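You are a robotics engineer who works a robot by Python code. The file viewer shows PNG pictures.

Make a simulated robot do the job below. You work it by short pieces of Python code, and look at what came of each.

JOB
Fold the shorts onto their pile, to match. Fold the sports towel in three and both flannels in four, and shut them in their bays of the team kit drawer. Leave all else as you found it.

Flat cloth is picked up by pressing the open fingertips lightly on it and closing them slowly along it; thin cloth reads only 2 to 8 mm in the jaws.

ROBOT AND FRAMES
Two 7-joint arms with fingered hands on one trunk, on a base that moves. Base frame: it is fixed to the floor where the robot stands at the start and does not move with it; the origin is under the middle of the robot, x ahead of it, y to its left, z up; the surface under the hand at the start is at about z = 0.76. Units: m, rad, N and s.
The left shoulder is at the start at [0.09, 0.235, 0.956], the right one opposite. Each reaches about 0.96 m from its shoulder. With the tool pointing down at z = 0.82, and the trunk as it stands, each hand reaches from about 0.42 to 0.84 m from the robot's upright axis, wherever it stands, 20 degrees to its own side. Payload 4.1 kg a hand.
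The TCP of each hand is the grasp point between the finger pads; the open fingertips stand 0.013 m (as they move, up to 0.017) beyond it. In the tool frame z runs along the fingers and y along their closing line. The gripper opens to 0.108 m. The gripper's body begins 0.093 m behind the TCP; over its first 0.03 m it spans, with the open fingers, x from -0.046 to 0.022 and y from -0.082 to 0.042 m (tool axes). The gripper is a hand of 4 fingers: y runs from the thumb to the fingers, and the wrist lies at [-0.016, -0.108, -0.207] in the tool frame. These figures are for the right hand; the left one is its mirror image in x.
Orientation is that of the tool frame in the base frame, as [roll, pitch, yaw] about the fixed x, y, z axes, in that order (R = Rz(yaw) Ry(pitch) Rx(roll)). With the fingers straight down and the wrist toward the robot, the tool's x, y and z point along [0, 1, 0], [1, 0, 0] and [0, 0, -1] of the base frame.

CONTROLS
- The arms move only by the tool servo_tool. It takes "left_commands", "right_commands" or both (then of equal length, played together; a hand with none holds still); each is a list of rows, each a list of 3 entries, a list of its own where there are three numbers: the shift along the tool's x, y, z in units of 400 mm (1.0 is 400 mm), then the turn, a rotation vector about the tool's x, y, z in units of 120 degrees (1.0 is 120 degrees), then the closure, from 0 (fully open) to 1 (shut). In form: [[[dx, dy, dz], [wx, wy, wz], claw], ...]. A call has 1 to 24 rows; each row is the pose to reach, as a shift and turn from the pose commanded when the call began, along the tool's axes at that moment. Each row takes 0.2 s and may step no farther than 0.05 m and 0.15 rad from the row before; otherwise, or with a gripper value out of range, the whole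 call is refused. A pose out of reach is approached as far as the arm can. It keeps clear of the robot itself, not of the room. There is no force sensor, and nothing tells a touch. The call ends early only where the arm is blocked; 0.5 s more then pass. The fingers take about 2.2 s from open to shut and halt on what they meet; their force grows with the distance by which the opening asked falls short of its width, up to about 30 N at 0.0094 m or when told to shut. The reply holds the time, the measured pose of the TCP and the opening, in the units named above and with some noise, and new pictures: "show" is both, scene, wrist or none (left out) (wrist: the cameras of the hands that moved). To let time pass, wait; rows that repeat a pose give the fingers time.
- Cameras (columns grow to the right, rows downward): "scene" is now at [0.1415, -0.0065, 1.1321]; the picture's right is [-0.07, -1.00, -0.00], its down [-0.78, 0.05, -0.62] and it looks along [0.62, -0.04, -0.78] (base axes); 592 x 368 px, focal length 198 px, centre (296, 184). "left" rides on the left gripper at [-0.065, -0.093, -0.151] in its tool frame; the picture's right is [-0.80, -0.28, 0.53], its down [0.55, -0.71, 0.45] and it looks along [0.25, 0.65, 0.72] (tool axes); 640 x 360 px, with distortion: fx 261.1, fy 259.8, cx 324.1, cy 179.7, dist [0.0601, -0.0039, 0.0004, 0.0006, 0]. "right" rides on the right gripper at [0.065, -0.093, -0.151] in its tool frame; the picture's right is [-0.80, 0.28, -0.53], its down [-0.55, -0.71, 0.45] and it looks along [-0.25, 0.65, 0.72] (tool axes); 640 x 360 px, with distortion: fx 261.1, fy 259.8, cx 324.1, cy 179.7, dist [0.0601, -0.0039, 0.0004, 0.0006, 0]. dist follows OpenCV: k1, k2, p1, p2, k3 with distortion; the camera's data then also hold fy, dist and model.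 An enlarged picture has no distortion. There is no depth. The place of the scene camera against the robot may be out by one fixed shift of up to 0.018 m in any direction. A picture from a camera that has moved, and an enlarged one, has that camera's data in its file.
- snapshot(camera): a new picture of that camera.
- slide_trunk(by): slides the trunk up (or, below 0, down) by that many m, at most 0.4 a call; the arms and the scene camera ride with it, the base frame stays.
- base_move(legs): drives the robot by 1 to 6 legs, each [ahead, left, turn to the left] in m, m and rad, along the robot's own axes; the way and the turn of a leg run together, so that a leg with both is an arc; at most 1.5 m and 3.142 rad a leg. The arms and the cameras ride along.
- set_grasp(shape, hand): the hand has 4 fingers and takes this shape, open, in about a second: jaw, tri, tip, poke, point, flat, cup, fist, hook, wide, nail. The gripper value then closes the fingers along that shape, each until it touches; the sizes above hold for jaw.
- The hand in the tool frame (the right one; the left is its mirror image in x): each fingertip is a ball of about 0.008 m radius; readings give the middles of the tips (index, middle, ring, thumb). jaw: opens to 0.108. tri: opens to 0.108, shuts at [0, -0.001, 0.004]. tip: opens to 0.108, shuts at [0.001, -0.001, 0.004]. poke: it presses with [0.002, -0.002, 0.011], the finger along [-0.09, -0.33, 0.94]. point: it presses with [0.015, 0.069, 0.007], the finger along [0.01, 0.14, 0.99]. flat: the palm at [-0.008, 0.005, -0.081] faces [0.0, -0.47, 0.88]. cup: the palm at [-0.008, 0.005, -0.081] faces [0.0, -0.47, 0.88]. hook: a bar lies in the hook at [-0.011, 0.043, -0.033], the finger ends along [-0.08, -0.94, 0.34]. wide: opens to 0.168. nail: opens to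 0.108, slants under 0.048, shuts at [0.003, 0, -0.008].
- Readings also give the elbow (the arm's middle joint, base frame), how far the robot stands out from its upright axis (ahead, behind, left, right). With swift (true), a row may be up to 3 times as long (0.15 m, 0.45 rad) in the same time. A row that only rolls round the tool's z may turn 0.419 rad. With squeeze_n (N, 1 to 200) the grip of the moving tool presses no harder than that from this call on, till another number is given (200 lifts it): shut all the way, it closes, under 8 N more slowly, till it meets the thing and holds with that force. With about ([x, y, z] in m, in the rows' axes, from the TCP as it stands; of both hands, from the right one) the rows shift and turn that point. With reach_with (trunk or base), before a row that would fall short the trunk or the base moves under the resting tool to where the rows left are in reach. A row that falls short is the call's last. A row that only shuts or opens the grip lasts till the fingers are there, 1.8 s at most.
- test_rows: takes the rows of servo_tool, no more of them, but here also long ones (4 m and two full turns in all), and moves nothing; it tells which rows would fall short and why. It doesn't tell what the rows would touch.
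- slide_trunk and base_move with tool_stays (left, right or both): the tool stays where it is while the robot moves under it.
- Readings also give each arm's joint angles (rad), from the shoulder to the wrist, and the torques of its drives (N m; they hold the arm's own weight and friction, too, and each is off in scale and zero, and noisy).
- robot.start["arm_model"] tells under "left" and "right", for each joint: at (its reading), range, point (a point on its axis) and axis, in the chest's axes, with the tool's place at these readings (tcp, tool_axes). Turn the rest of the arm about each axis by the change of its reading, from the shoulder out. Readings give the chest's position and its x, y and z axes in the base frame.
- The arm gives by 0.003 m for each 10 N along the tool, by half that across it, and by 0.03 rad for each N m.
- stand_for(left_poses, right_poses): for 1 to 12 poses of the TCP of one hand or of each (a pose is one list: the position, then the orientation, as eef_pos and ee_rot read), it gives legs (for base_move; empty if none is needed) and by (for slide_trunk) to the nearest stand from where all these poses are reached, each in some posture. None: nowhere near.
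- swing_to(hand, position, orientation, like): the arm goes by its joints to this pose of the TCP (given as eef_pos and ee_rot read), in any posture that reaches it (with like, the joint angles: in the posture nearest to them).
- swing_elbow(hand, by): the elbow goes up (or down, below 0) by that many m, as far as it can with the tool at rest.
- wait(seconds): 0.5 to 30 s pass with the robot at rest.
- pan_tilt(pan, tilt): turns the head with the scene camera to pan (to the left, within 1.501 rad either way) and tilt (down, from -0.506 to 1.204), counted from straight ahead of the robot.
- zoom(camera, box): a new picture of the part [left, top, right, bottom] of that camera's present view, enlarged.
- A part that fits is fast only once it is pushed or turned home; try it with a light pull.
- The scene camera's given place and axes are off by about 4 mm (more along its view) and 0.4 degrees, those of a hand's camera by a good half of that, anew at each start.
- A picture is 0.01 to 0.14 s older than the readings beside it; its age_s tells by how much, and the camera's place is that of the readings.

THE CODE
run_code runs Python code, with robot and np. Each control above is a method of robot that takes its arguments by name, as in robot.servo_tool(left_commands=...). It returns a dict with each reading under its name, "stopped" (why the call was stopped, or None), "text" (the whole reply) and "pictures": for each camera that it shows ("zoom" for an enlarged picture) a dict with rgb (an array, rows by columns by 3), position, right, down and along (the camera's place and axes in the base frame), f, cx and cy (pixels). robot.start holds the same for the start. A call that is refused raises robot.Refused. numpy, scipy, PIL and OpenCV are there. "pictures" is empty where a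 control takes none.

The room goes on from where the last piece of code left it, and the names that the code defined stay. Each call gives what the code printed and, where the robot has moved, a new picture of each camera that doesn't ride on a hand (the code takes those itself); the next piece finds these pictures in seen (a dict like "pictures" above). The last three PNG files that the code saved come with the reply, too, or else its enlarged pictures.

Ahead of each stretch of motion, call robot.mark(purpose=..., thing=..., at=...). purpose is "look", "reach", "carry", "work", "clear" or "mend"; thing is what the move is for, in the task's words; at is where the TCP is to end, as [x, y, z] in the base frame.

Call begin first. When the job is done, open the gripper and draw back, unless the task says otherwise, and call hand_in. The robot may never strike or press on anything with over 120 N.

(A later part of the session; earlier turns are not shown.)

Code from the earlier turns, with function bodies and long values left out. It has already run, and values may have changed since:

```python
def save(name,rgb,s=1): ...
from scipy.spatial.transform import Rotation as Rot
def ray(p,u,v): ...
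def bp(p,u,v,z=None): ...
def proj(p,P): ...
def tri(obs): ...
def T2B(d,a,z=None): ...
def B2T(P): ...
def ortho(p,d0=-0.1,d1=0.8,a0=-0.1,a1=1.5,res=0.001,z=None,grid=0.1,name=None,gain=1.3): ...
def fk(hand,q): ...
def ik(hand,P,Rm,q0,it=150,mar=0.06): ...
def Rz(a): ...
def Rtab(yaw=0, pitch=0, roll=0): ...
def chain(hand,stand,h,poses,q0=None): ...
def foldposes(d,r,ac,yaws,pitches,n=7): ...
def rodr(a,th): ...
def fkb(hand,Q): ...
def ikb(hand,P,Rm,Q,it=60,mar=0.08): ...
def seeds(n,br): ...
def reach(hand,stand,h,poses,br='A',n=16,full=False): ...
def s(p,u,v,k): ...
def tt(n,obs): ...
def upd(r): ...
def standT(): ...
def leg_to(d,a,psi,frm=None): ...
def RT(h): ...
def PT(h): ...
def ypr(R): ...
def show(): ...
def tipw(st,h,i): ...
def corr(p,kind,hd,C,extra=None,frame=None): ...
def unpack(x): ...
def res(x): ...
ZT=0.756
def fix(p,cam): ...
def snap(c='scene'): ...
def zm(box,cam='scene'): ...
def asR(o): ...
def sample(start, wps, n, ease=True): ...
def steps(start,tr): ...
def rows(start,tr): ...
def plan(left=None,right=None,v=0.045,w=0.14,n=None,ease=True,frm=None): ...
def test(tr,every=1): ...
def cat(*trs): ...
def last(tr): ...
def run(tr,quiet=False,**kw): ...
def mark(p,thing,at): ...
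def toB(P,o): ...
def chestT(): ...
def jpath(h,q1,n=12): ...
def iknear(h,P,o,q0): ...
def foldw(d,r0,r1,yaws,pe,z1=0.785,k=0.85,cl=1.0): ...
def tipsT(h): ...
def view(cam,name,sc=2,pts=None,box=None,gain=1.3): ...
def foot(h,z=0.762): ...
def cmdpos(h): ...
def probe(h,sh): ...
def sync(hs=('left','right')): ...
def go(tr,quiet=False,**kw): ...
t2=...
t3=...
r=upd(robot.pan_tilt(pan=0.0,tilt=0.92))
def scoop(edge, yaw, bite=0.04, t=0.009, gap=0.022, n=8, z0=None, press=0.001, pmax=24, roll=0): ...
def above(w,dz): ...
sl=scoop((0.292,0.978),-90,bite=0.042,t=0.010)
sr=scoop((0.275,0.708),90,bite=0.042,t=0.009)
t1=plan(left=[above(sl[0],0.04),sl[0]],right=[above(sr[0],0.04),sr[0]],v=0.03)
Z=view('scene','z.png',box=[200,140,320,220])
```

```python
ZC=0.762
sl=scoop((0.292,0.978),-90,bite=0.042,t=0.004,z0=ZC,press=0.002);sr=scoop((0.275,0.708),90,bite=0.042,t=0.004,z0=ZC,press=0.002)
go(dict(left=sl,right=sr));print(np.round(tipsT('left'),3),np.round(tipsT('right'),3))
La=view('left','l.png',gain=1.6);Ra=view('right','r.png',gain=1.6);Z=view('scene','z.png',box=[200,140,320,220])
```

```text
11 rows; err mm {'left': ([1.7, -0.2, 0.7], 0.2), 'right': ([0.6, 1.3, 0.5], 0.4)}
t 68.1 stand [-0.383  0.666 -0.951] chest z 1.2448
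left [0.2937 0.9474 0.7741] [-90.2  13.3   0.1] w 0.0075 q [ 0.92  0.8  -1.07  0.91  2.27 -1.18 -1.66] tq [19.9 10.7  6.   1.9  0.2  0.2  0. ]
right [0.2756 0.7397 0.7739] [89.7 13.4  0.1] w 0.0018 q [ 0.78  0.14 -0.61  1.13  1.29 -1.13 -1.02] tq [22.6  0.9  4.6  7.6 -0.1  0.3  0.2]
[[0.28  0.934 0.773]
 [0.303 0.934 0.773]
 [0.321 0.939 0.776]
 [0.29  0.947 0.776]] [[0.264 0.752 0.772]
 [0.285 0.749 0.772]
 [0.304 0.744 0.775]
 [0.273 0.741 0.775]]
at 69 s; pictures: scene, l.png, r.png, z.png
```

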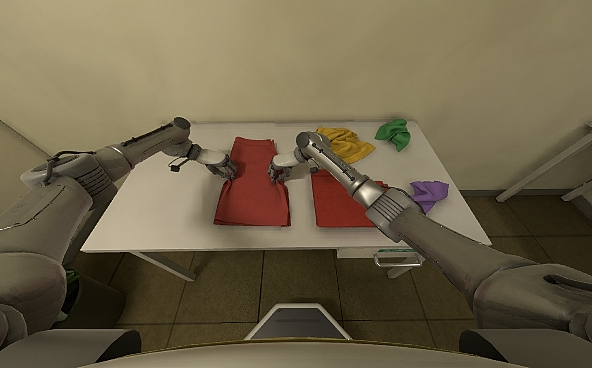

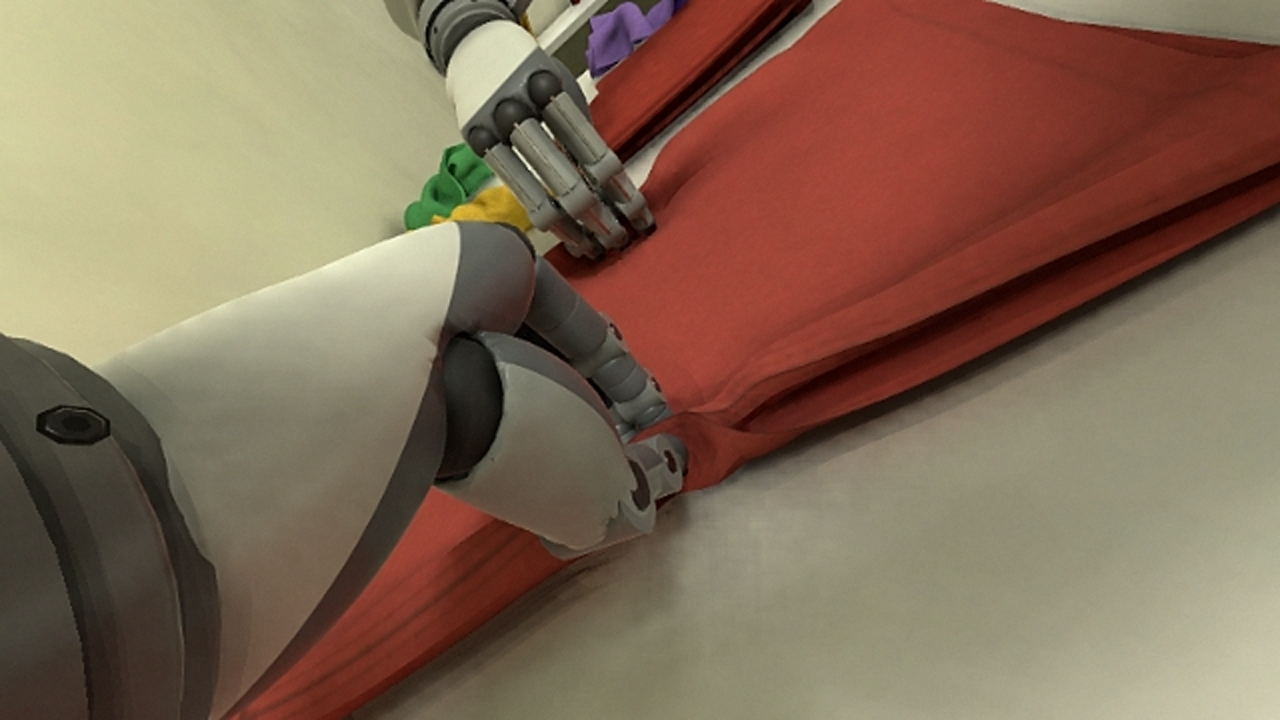

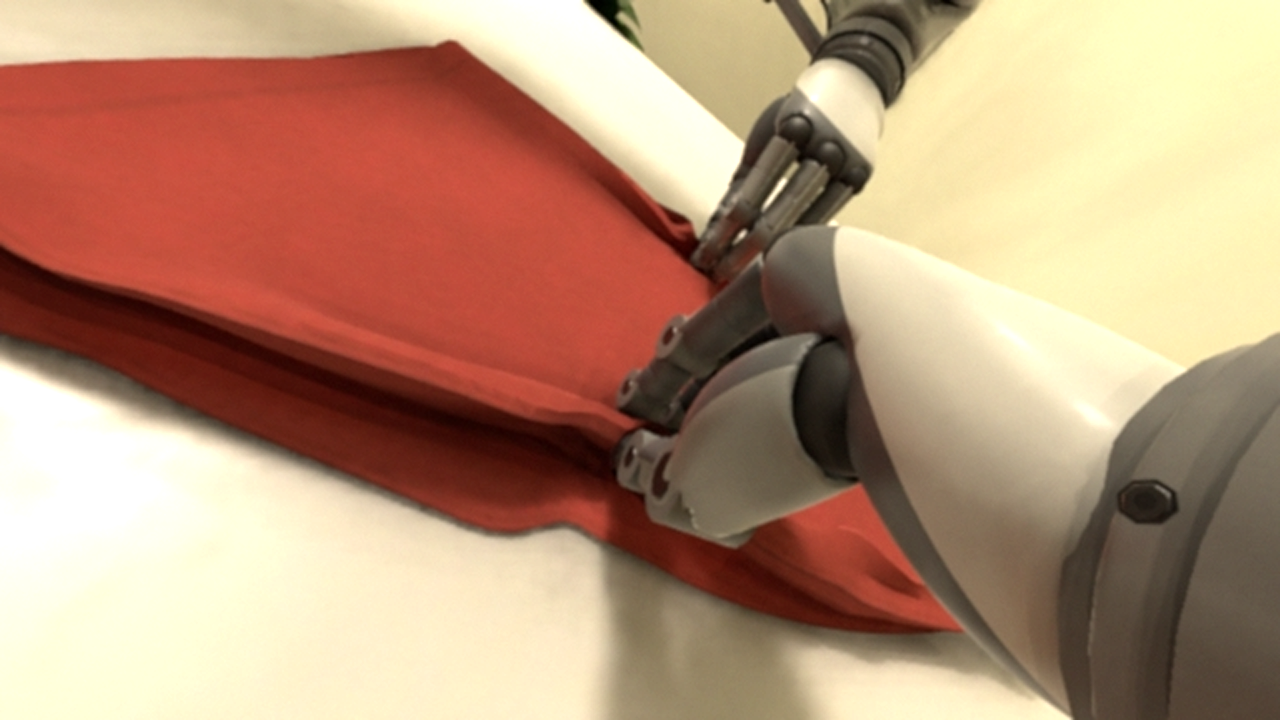

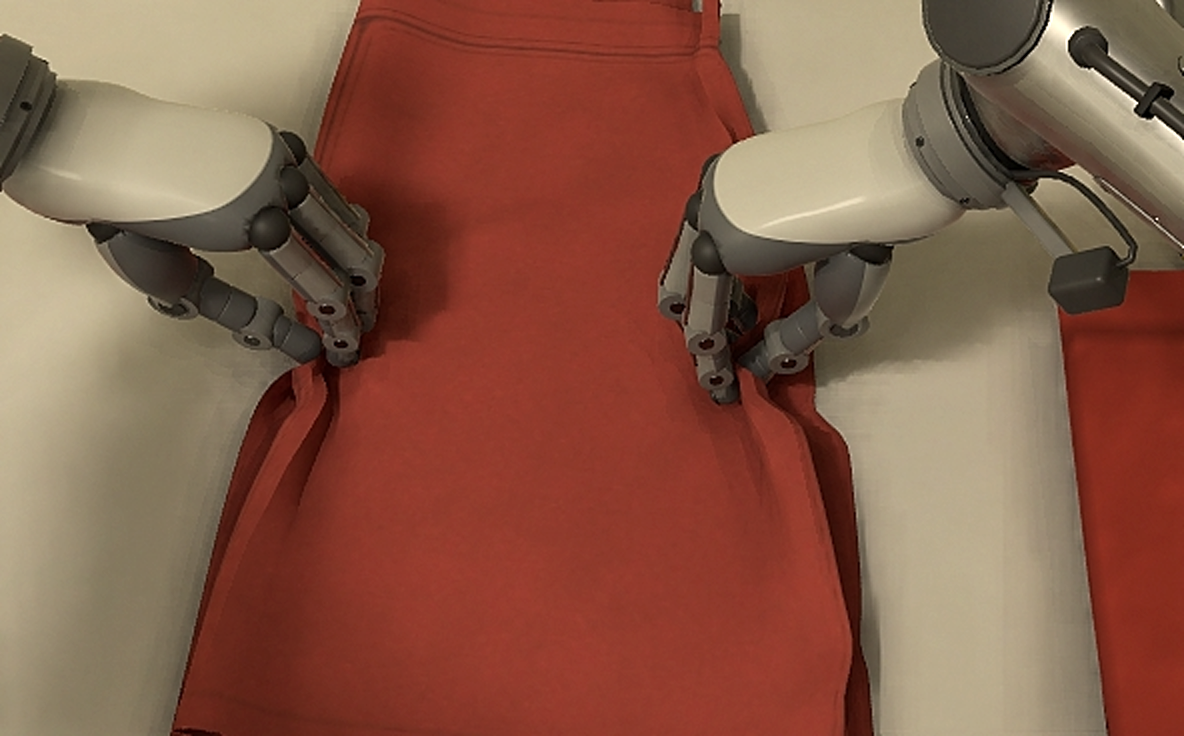

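```python
mark('carry','shorts',[0.07,0.57,0.81])
go(plan(left=[([0.291,0.949,0.815],(-90,13,0),1)],right=[([0.275,0.737,0.815],(90,13,0),1)],v=0.012))
La=view('left','l.png',gain=1.6);Ra=view('right','r.png',gain=1.6);Z=view('scene','z.png',box=[190,120,330,235])
```

```text
5 rows; err mm {'left': ([1.1, 1.3, -0.8], 0.2), 'right': ([-1.2, 1.5, 0.9], 0.4)}
t 70.3 stand [-0.383  0.666 -0.951] chest z 1.2447
left [0.2921 0.9503 0.8142] [-90.2  13.    0.1] w 0.0048 q [ 0.96  0.9  -1.09  1.06  2.29 -1.15 -1.57] tq [21.6 11.5  9.6  1.7  0.3  0.1 -0. ]
right [0.2738 0.7385 0.8159] [89.7 13.3  0.1] w 0.0005 q [ 0.79  0.18 -0.6   1.26  1.27 -1.18 -0.91] tq [25.8  0.3  6.   8.1  0.1  0.6  0.1]
at 70 s; pictures: scene, l.png, r.png, z.png
```

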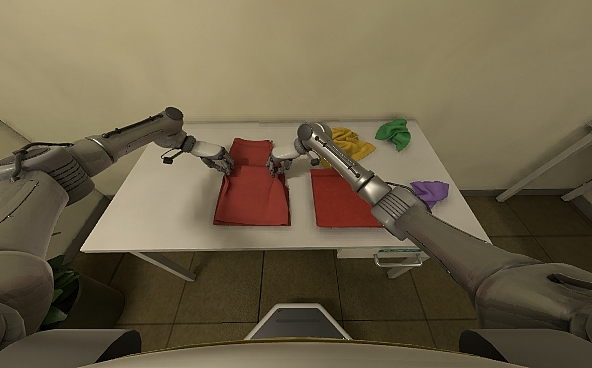

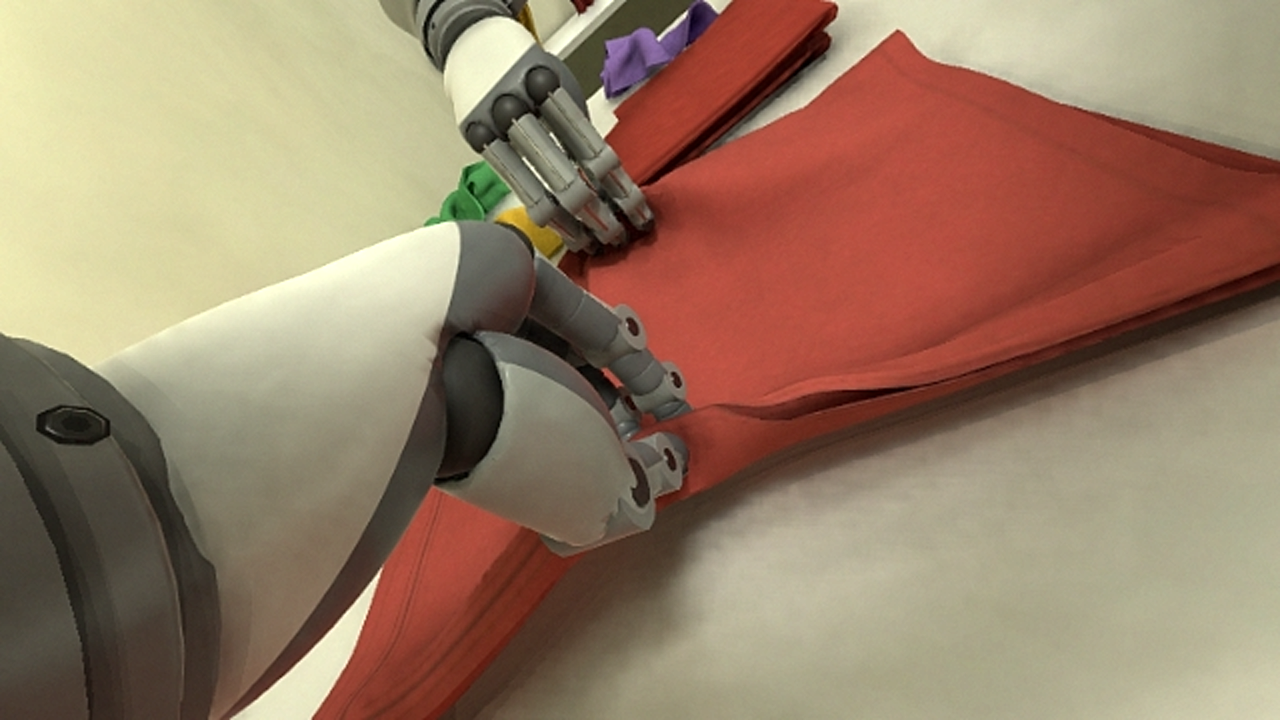

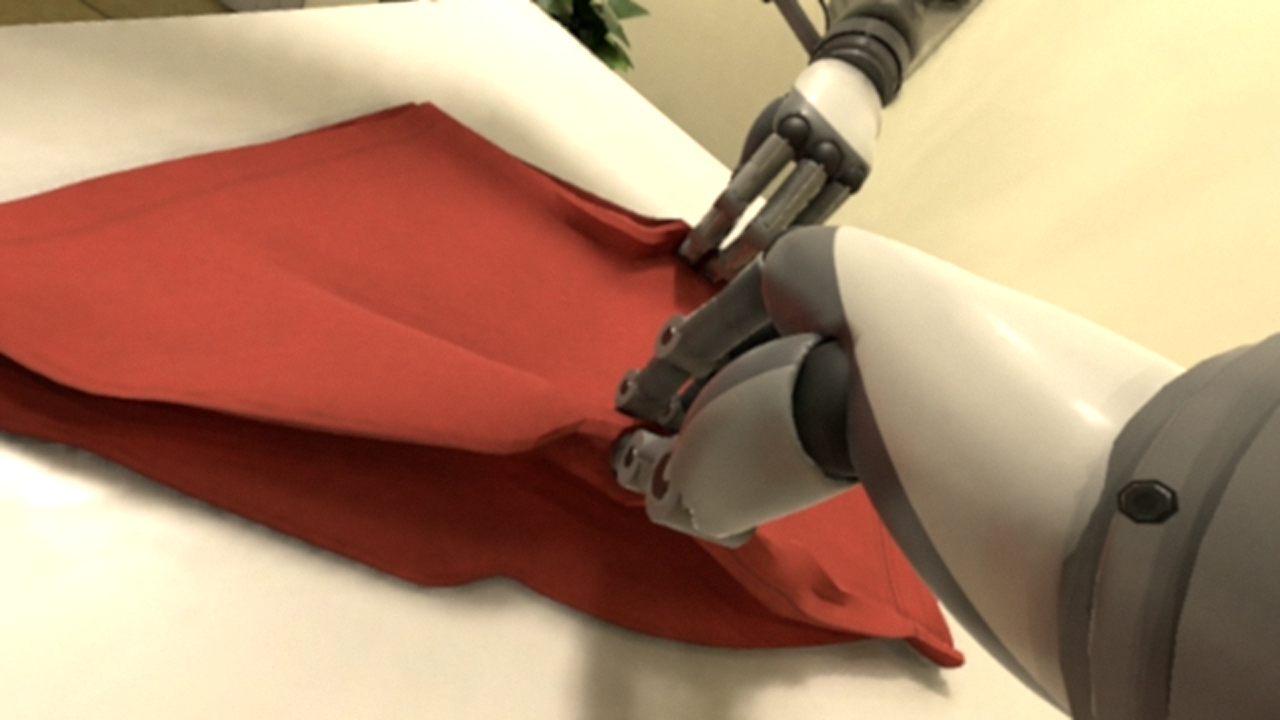

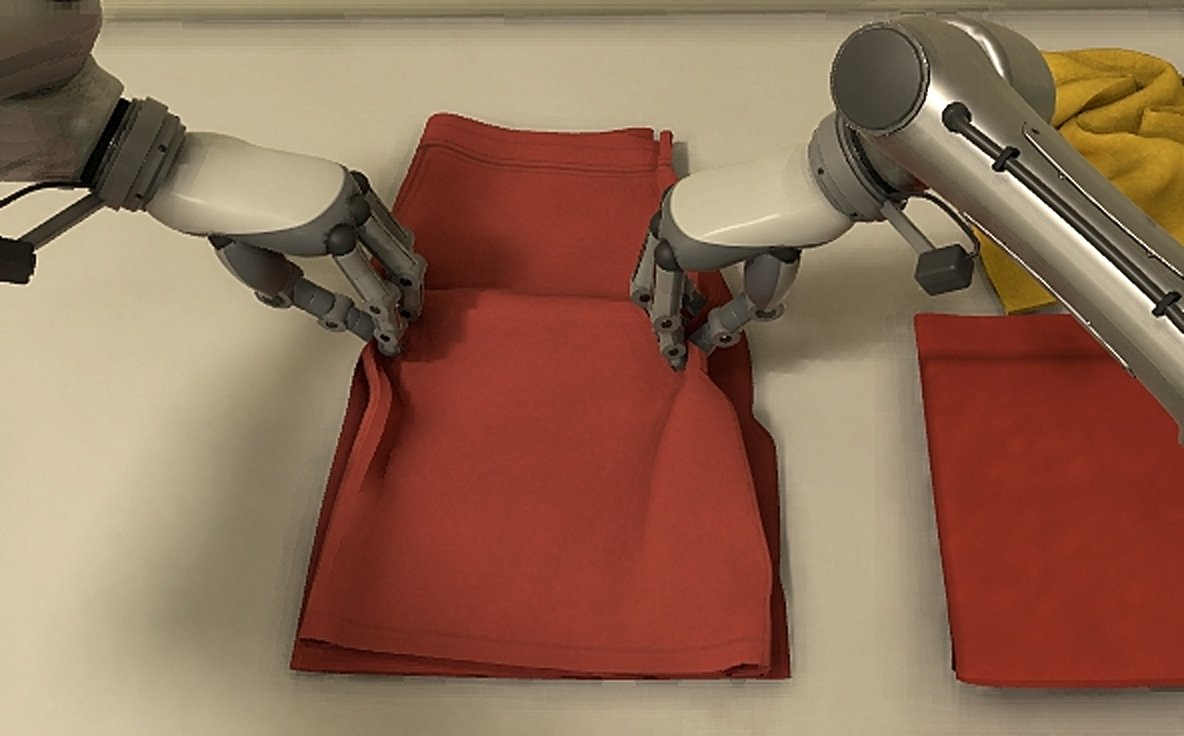

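```python
def scoop(edge,yaw,bite=0.04,t=0.004,gap=0.022,n=8,z0=None,press=0.002,pmax=30,roll=0,t1=None):
    z0=ZC if z0 is None else z0;t1=t if t1 is None else t1
    u=np.array([np.cos(np.radians(yaw)),np.sin(np.radians(yaw))]);f=np.array(edge)+bite*u;o=[]
    for s_,tk in zip(np.linspace((bite+gap)/2,0.010,n+1),np.linspace(t,t1,n+1)):
        th=min(np.arcsin(min(0.9,(tk+0.001)/2/s_)),np.radians(pmax))
        xy=f-u*(s_*np.cos(th)+0.004*np.sin(th));z=z0+0.008+0.003*np.cos(th)+s_*np.sin(th)-press
        o.append((np.array([xy[0],xy[1],z]),Rtab(yaw,np.degrees(th),roll),float(np.clip(1-(2*s_-0.016)/0.108,0,1))))
    o+= [(o[-1][0],o[-1][1],1.0)]*2
    return o
mark('mend','shorts',[0.275,0.74,0.775])
sr=scoop((0.275,0.715),90,bite=0.06,gap=0.010,t=0.006,t1=0.007,press=0.003,n=12)
Lh=([0.292,0.947,0.78],(-90,13,0),1)
t1=plan(left=[Lh],right=[([0.275,0.738,0.783],(90,13,0),1)],n=4)
t2=plan(left=[Lh],right=[above(sr[0],0.011)],n=6,frm=last(t1),ease=False)
go(cat(t1,t2));print(np.round(tipsT('right'),3))
Ra=view('right','r.png',gain=1.6,pts=foot('right',0.76));Z=view('scene','z.png',box=[230,140,320,200])
```

```text
10 rows; err mm {'left': ([0.4, 1.4, -0.2], 0.2), 'right': ([-1.0, -0.3, 0.3], 0.4)}
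t 73.7 stand [-0.383  0.666 -0.951] chest z 1.2447
left [0.2924 0.9484 0.7798] [-90.2  13.    0. ] w 0.0047 q [ 0.93  0.82 -1.07  0.94  2.26 -1.17 -1.64] tq [22.2 11.1  7.4  1.8  0.6  0.1 -0.2]
right [0.274  0.7395 0.7848] [89.8  5.8  0.3] w 0.053 q [ 0.82  0.14 -0.67  1.17  1.18 -1.18 -0.88] tq [24.8  0.1  5.2  8.1 -0.1  0.5  0.2]
[[0.265 0.774 0.784]
 [0.284 0.775 0.785]
 [0.302 0.774 0.788]
 [0.277 0.704 0.778]]
at 74 s; pictures: scene, r.png, z.png
```

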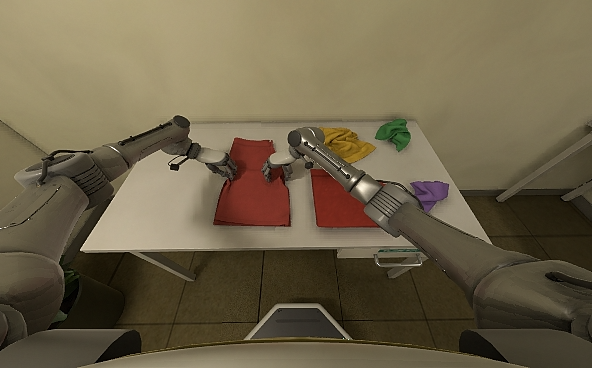

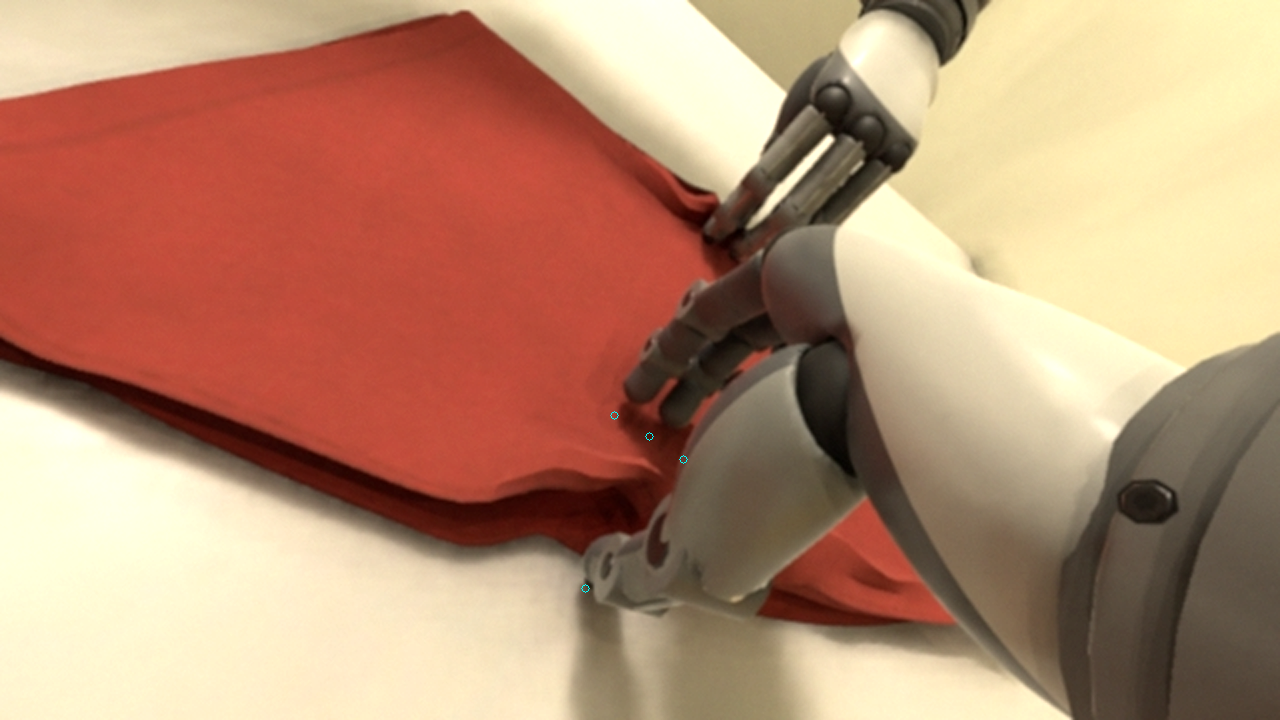

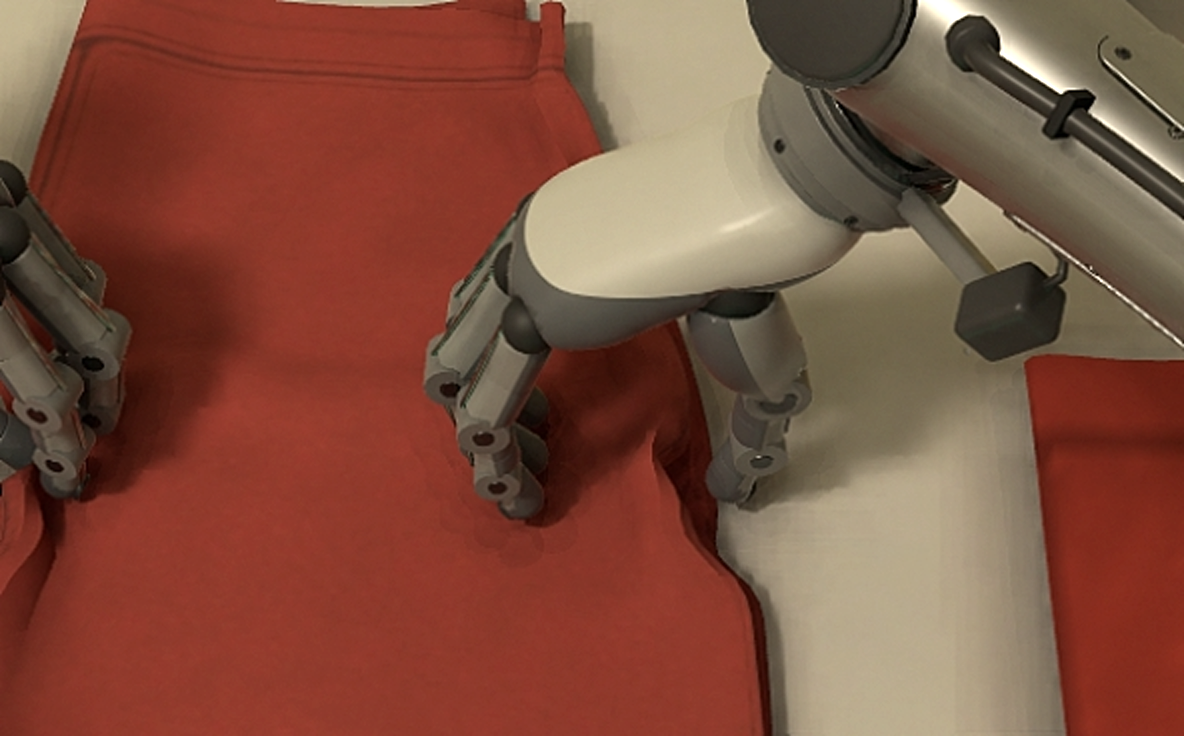

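```python
go(dict(right=[above(sr[0],0.004)]+sr[:8]));print(np.round(tipsT('right'),3))
Ra=view('right','r.png',gain=1.8,box=[200,160,440,310]);Z=view('scene','z.png',box=[230,140,320,200],gain=1.6)
```

```text
9 rows; err mm {'right': ([-0.6, 1.2, 2.1], 0.3)}
t 76.0 stand [-0.383  0.666 -0.951] chest z 1.245
left [0.2935 0.9462 0.7801] [-90.2  13.1   0. ] w 0.0047 q [ 0.93  0.82 -1.07  0.94  2.26 -1.17 -1.64] tq [23.3 11.2  8.4  2.1  0.5 -0.1 -0.2]
right [0.2744 0.7554 0.7758] [89.8 10.5  0.1] w 0.0249 q [ 0.81  0.11 -0.64  1.11  1.24 -1.13 -0.96] tq [22.   1.   4.   6.2 -1.   0.2  0. ]
[[0.265 0.775 0.776]
 [0.285 0.776 0.776]
 [0.301 0.775 0.779]
 [0.275 0.738 0.771]]
at 76 s; pictures: scene, r.png, z.png
```

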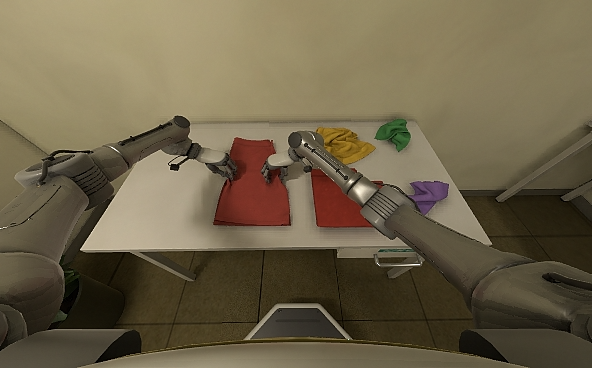

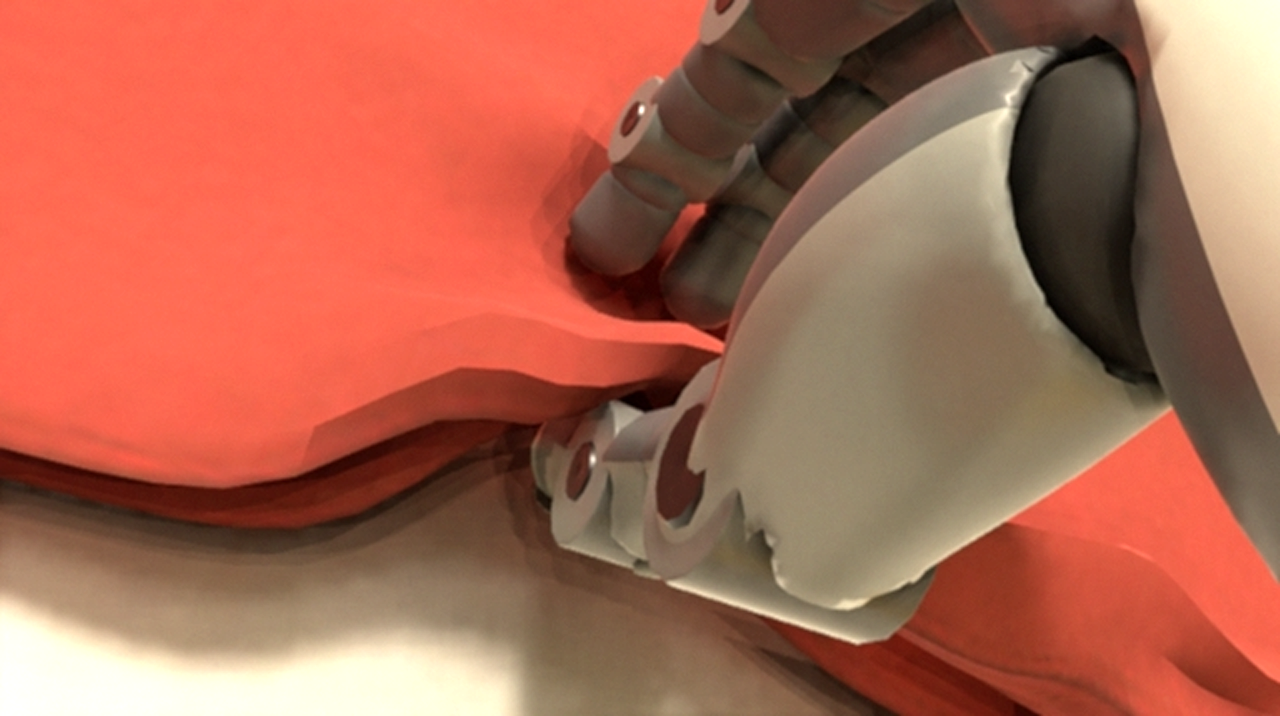

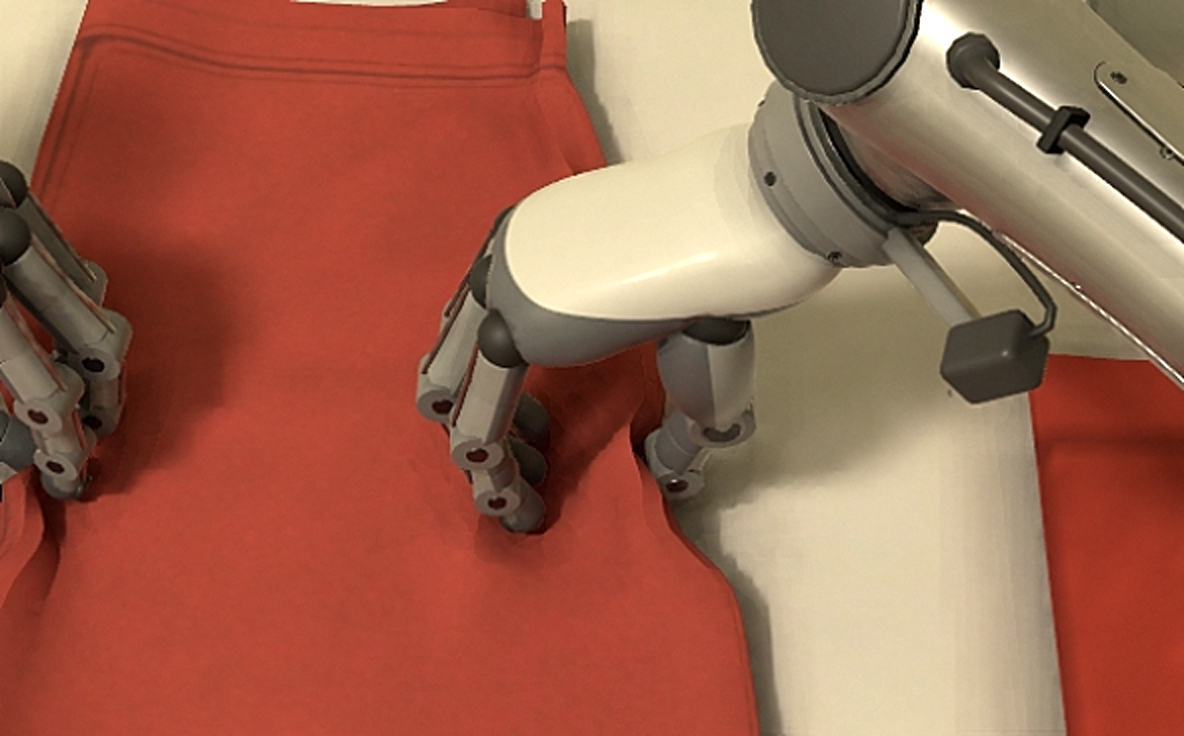

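```python
go(dict(right=sr[8:]));print(np.round(tipsT('right'),3))
mark('carry','shorts',[0.07,0.57,0.81])
go(plan(left=[([0.291,0.949,0.825],(-90,13,0),1)],right=[([0.275,0.762,0.825],(90,20,0),1)],v=0.014))
Ra=view('right','r.png',gain=1.6);Z=view('scene','z.png',box=[190,120,330,235],gain=1.5)
```

```text
7 rows; err mm {'right': ([-0.9, -0.7, -0.3], 0.3)}
t 78.4 stand [-0.383  0.666 -0.951] chest z 1.2434
left [0.294  0.9462 0.7799] [-90.2  13.1   0. ] w 0.0042 q [ 0.93  0.82 -1.07  0.95  2.26 -1.17 -1.64] tq [22.5 10.8  7.2  1.5  0.5 -0.1 -0.1]
right [0.2741 0.7636 0.7734] [89.8 23.3  0.1] w 0.0081 q [ 0.77  0.1  -0.52  1.04  1.42 -1.1  -1.2 ] tq [24.1  0.5  4.1  7.8  0.4  0.3  0.2]
[[0.272 0.776 0.774]
 [0.286 0.775 0.775]
 [0.301 0.77  0.776]
 [0.272 0.76  0.773]]
5 rows; err mm {'left': ([-1.4, -0.0, -0.2], 0.2), 'right': ([-0.4, 0.7, -1.3], 0.2)}
t 79.9 stand [-0.383  0.666 -0.951] chest z 1.2452
left [0.2896 0.949  0.8248] [-90.2  13.1   0. ] w 0.0041 q [ 0.96  0.92 -1.09  1.1   2.29 -1.14 -1.55] tq [22.6 11.5  8.8  1.1  0.4 -0.  -0.1]
right [0.2746 0.7627 0.8237] [89.9 20.   0.2] w 0.0081 q [ 0.78  0.14 -0.55  1.22  1.35 -1.15 -0.99] tq [25.   0.4  6.   8.7  0.4  0.6  0.2]
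at 80 s; pictures: scene, r.png, z.png
```

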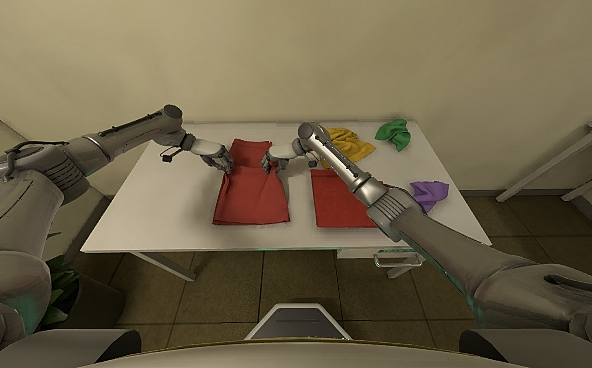

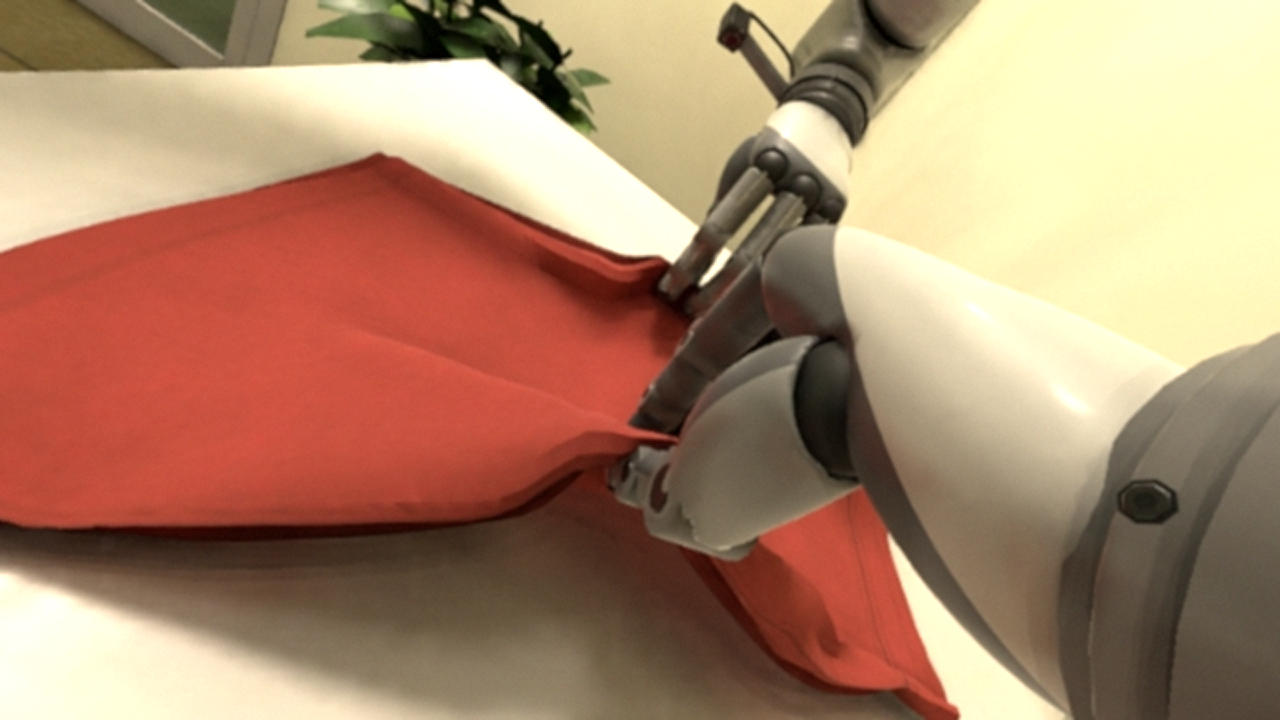

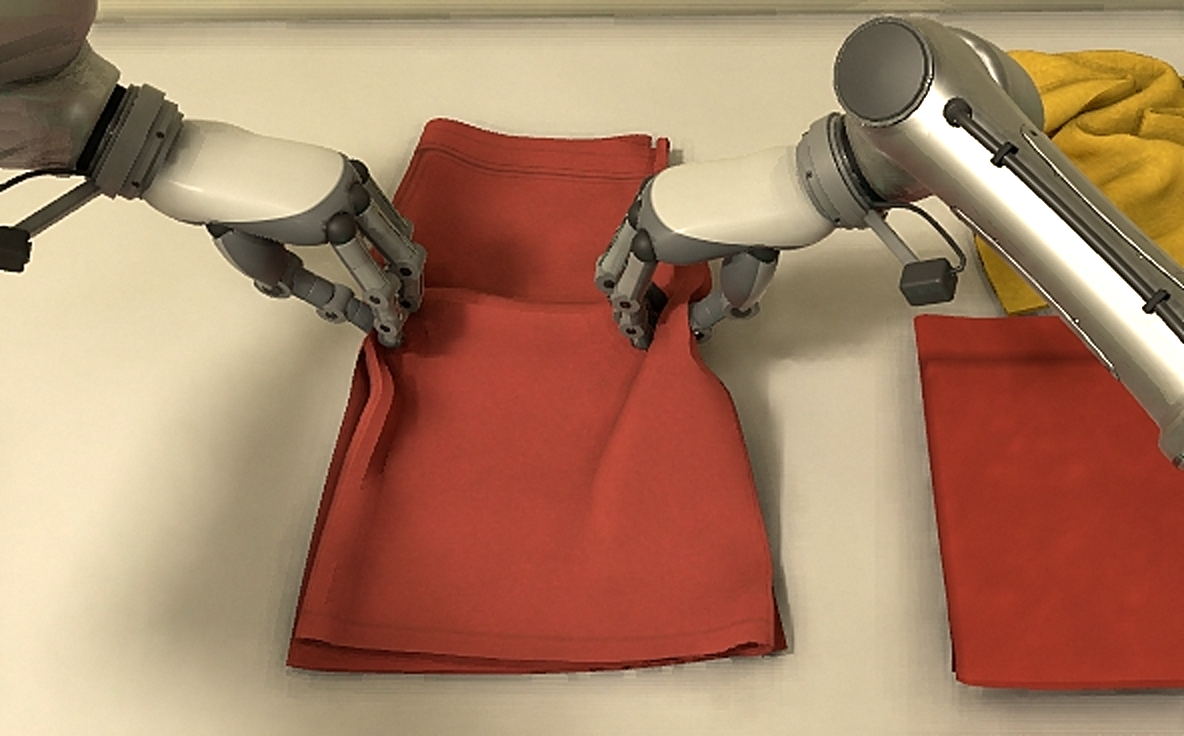

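```python
def lean(o,phi): return Rot.from_euler('y',-phi,degrees=True).as_matrix()@asR(o)
def both(pts,aL,aR,oL,oR,cl=1):
    return dict(left=[([d,aL+da,z],lean(oL,ph),cl) for d,da,z,ph in pts],right=[([d,aR+da,z],lean(oR,ph),cl) for d,da,z,ph in pts])
aL,aR=0.569,0.374;oL,oR=(-90,13,0),(90,20,0)
up=plan(**both([(0.283,0.38,0.93,0),(0.283,0.37,1.04,0),(0.30,0.30,1.10,0),(0.34,0.12,1.115,0),(0.36,0,1.105,5)],aL,aR,oL,oR),v=0.04)
for ph in (30,45,60):
    dn=plan(**both([(0.335,0,1.055,10),(0.25,0,0.975,ph*0.45),(0.15,0,0.885,ph*0.8),(0.07,0,0.815,ph)],aL,aR,oL,oR),v=0.03,frm=last(up))
    test(cat(up,dn))
```

```text
19 of 37 rows: every row is in reach
left fingertips at the last pose, as now bent (base frame): [[0.604, 0.2, 0.807], [0.622, 0.194, 0.818], [0.638, 0.196, 0.829], [0.614, 0.209, 0.815]]
right fingertips at the last pose, as now bent (base frame): [[0.549, 0.041, 0.814], [0.559, 0.035, 0.821], [0.569, 0.026, 0.83], [0.544, 0.025, 0.812]]
19 of 37 rows: every row is in reach
left fingertips at the last pose, as now bent (base frame): [[0.606, 0.199, 0.805], [0.621, 0.194, 0.82], [0.634, 0.198, 0.834], [0.614, 0.209, 0.814]]
right fingertips at the last pose, as now bent (base frame): [[0.55, 0.041, 0.813], [0.557, 0.036, 0.823], [0.565, 0.027, 0.835], [0.545, 0.024, 0.812]]
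19 of 37 rows: every row is in reach
left fingertips at the last pose, as now bent (base frame): [[0.609, 0.198, 0.804], [0.62, 0.195, 0.822], [0.629, 0.2, 0.838], [0.615, 0.209, 0.813]]
right fingertips at the last pose, as now bent (base frame): [[0.55, 0.041, 0.813], [0.555, 0.037, 0.824], [0.559, 0.03, 0.839], [0.545, 0.024, 0.812]]
at 80 s; pictures: scene
```

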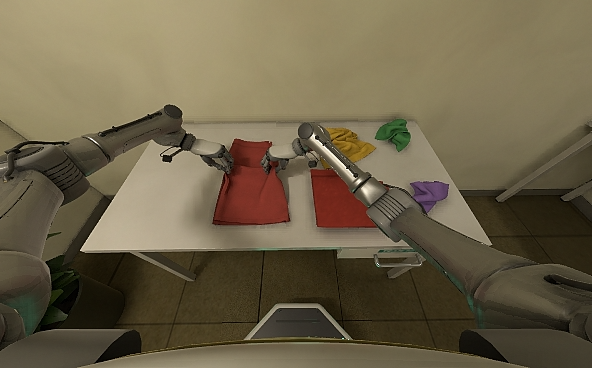

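```python
up=plan(**both([(0.283,0.38,0.93,0),(0.283,0.37,1.04,0),(0.295,0.30,1.10,0),(0.32,0.12,1.115,0),(0.34,0,1.11,5)],aL,aR,oL,oR),v=0.038)
go(up)
La=view('left','l.png',gain=1.4);Ra=view('right','r.png',gain=1.4);Z=view('scene','z.png',box=[240,40,470,260],gain=1.5)
```

```text
20 rows; err mm {'left': ([0.4, 0.2, 0.5], 0.3), 'right': ([1.3, -0.5, -1.3], 0.3)}
t 85.5 stand [-0.383  0.666 -0.951] chest z 1.2422
left [0.3404 0.5692 1.1105] [-90.9  13.    5. ] w 0.0032 q [ 1.56  0.58 -1.22  1.3   2.07 -0.87 -0.71] tq [27.6  7.8 10.8 -1.3 -0.2  1.  -0.1]
right [0.3413 0.3735 1.1087] [92.  19.9 -5.1] w 0.0081 q [ 1.03  0.77 -0.17  1.15  1.81 -1.74 -1.11] tq [28.3 12.1  6.5  6.6  0.6  0.6  0.3]
at 87 s; pictures: scene, l.png, r.png, z.png
```

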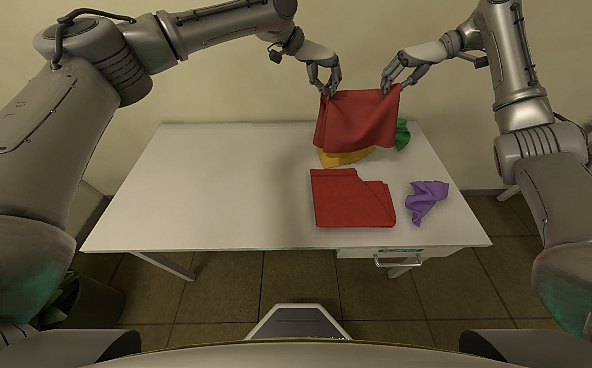

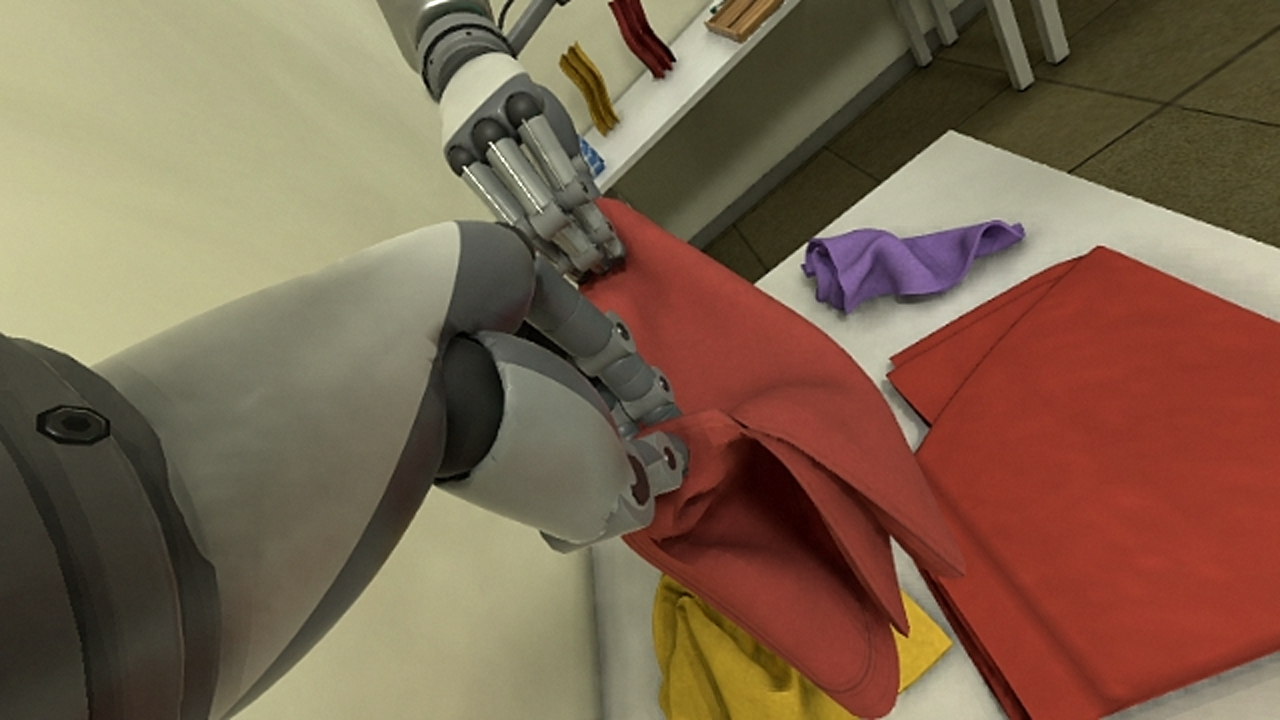

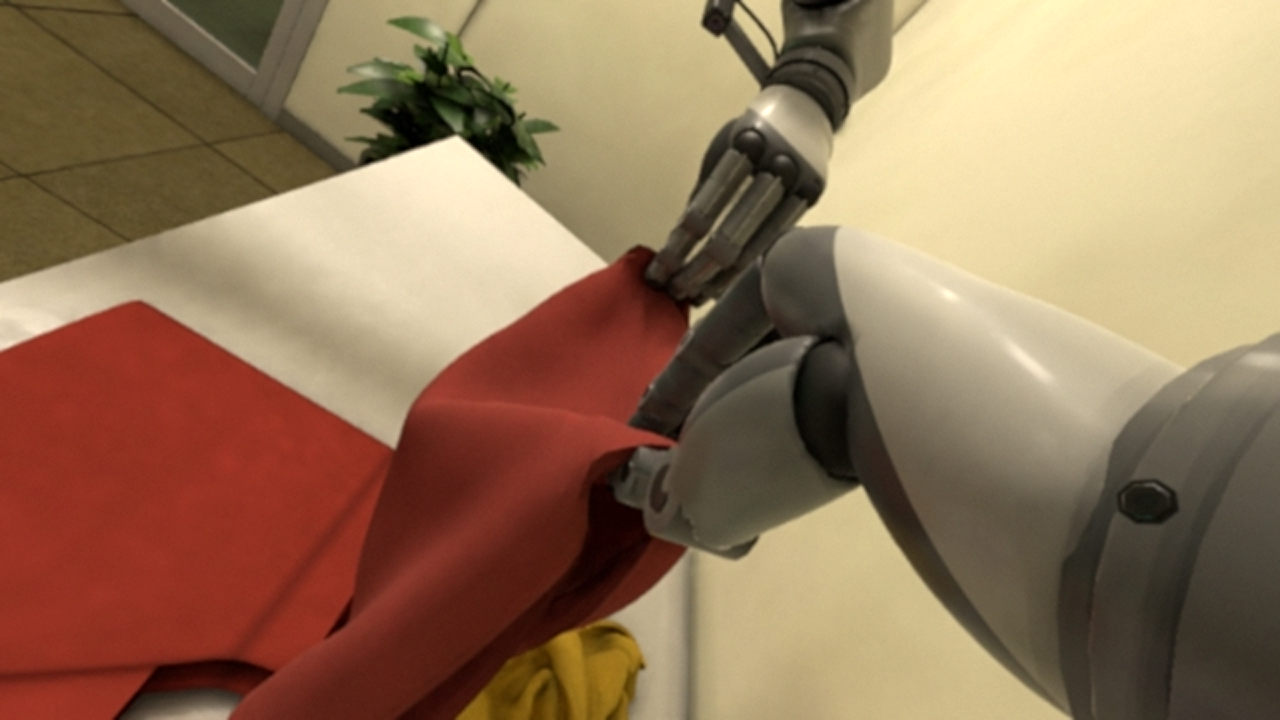

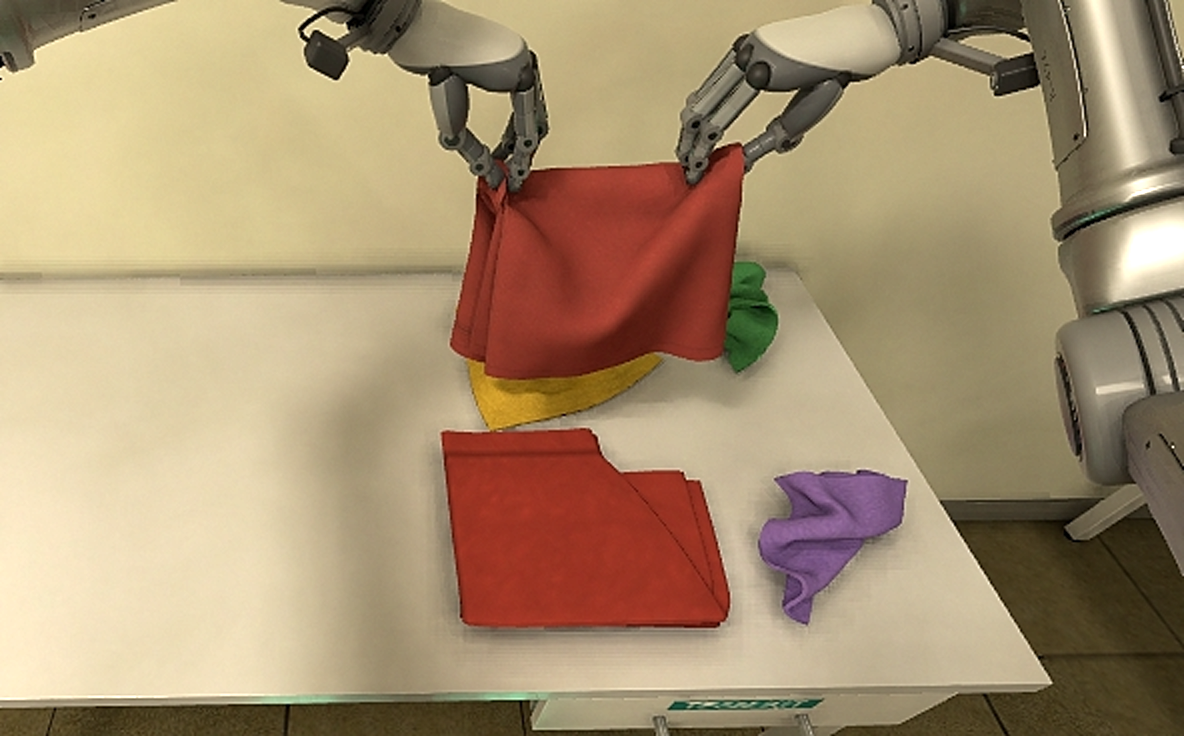

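```python
go(plan(**both([(0.345,0,1.06,15),(0.318,0,1.005,28),(0.235,0,0.955,38),(0.18,0,0.912,44)],aL,aR,oL,oR),v=0.028))
La=view('left','l.png',gain=1.4);Ra=view('right','r.png',gain=1.4);Z=view('scene','z.png',box=[270,100,450,250],gain=1.5)
```

```text
14 rows; err mm {'left': ([1.2, 0.2, 0.9], 0.3), 'right': ([0.8, 0.4, 0.5], 0.3)}
t 90.3 stand [-0.383  0.666 -0.951] chest z 1.2479
left [0.1812 0.5692 0.9129] [-98.9   9.3  44.5] w 0.0034 q [ 0.83  0.6  -1.34  2.02  0.12 -0.66  0.04] tq [18.1  4.1  9.3  6.4 -1.   0.8 -0.2]
right [0.1808 0.3744 0.9125] [104.1  14.3 -45.4] w 0.0081 q [ 0.09  0.7   0.06  2.01  1.65 -1.21 -1.69] tq [11.9 12.1  6.4  7.3  0.4  0.8  0.2]
at 91 s; pictures: scene, l.png, r.png, z.png
```

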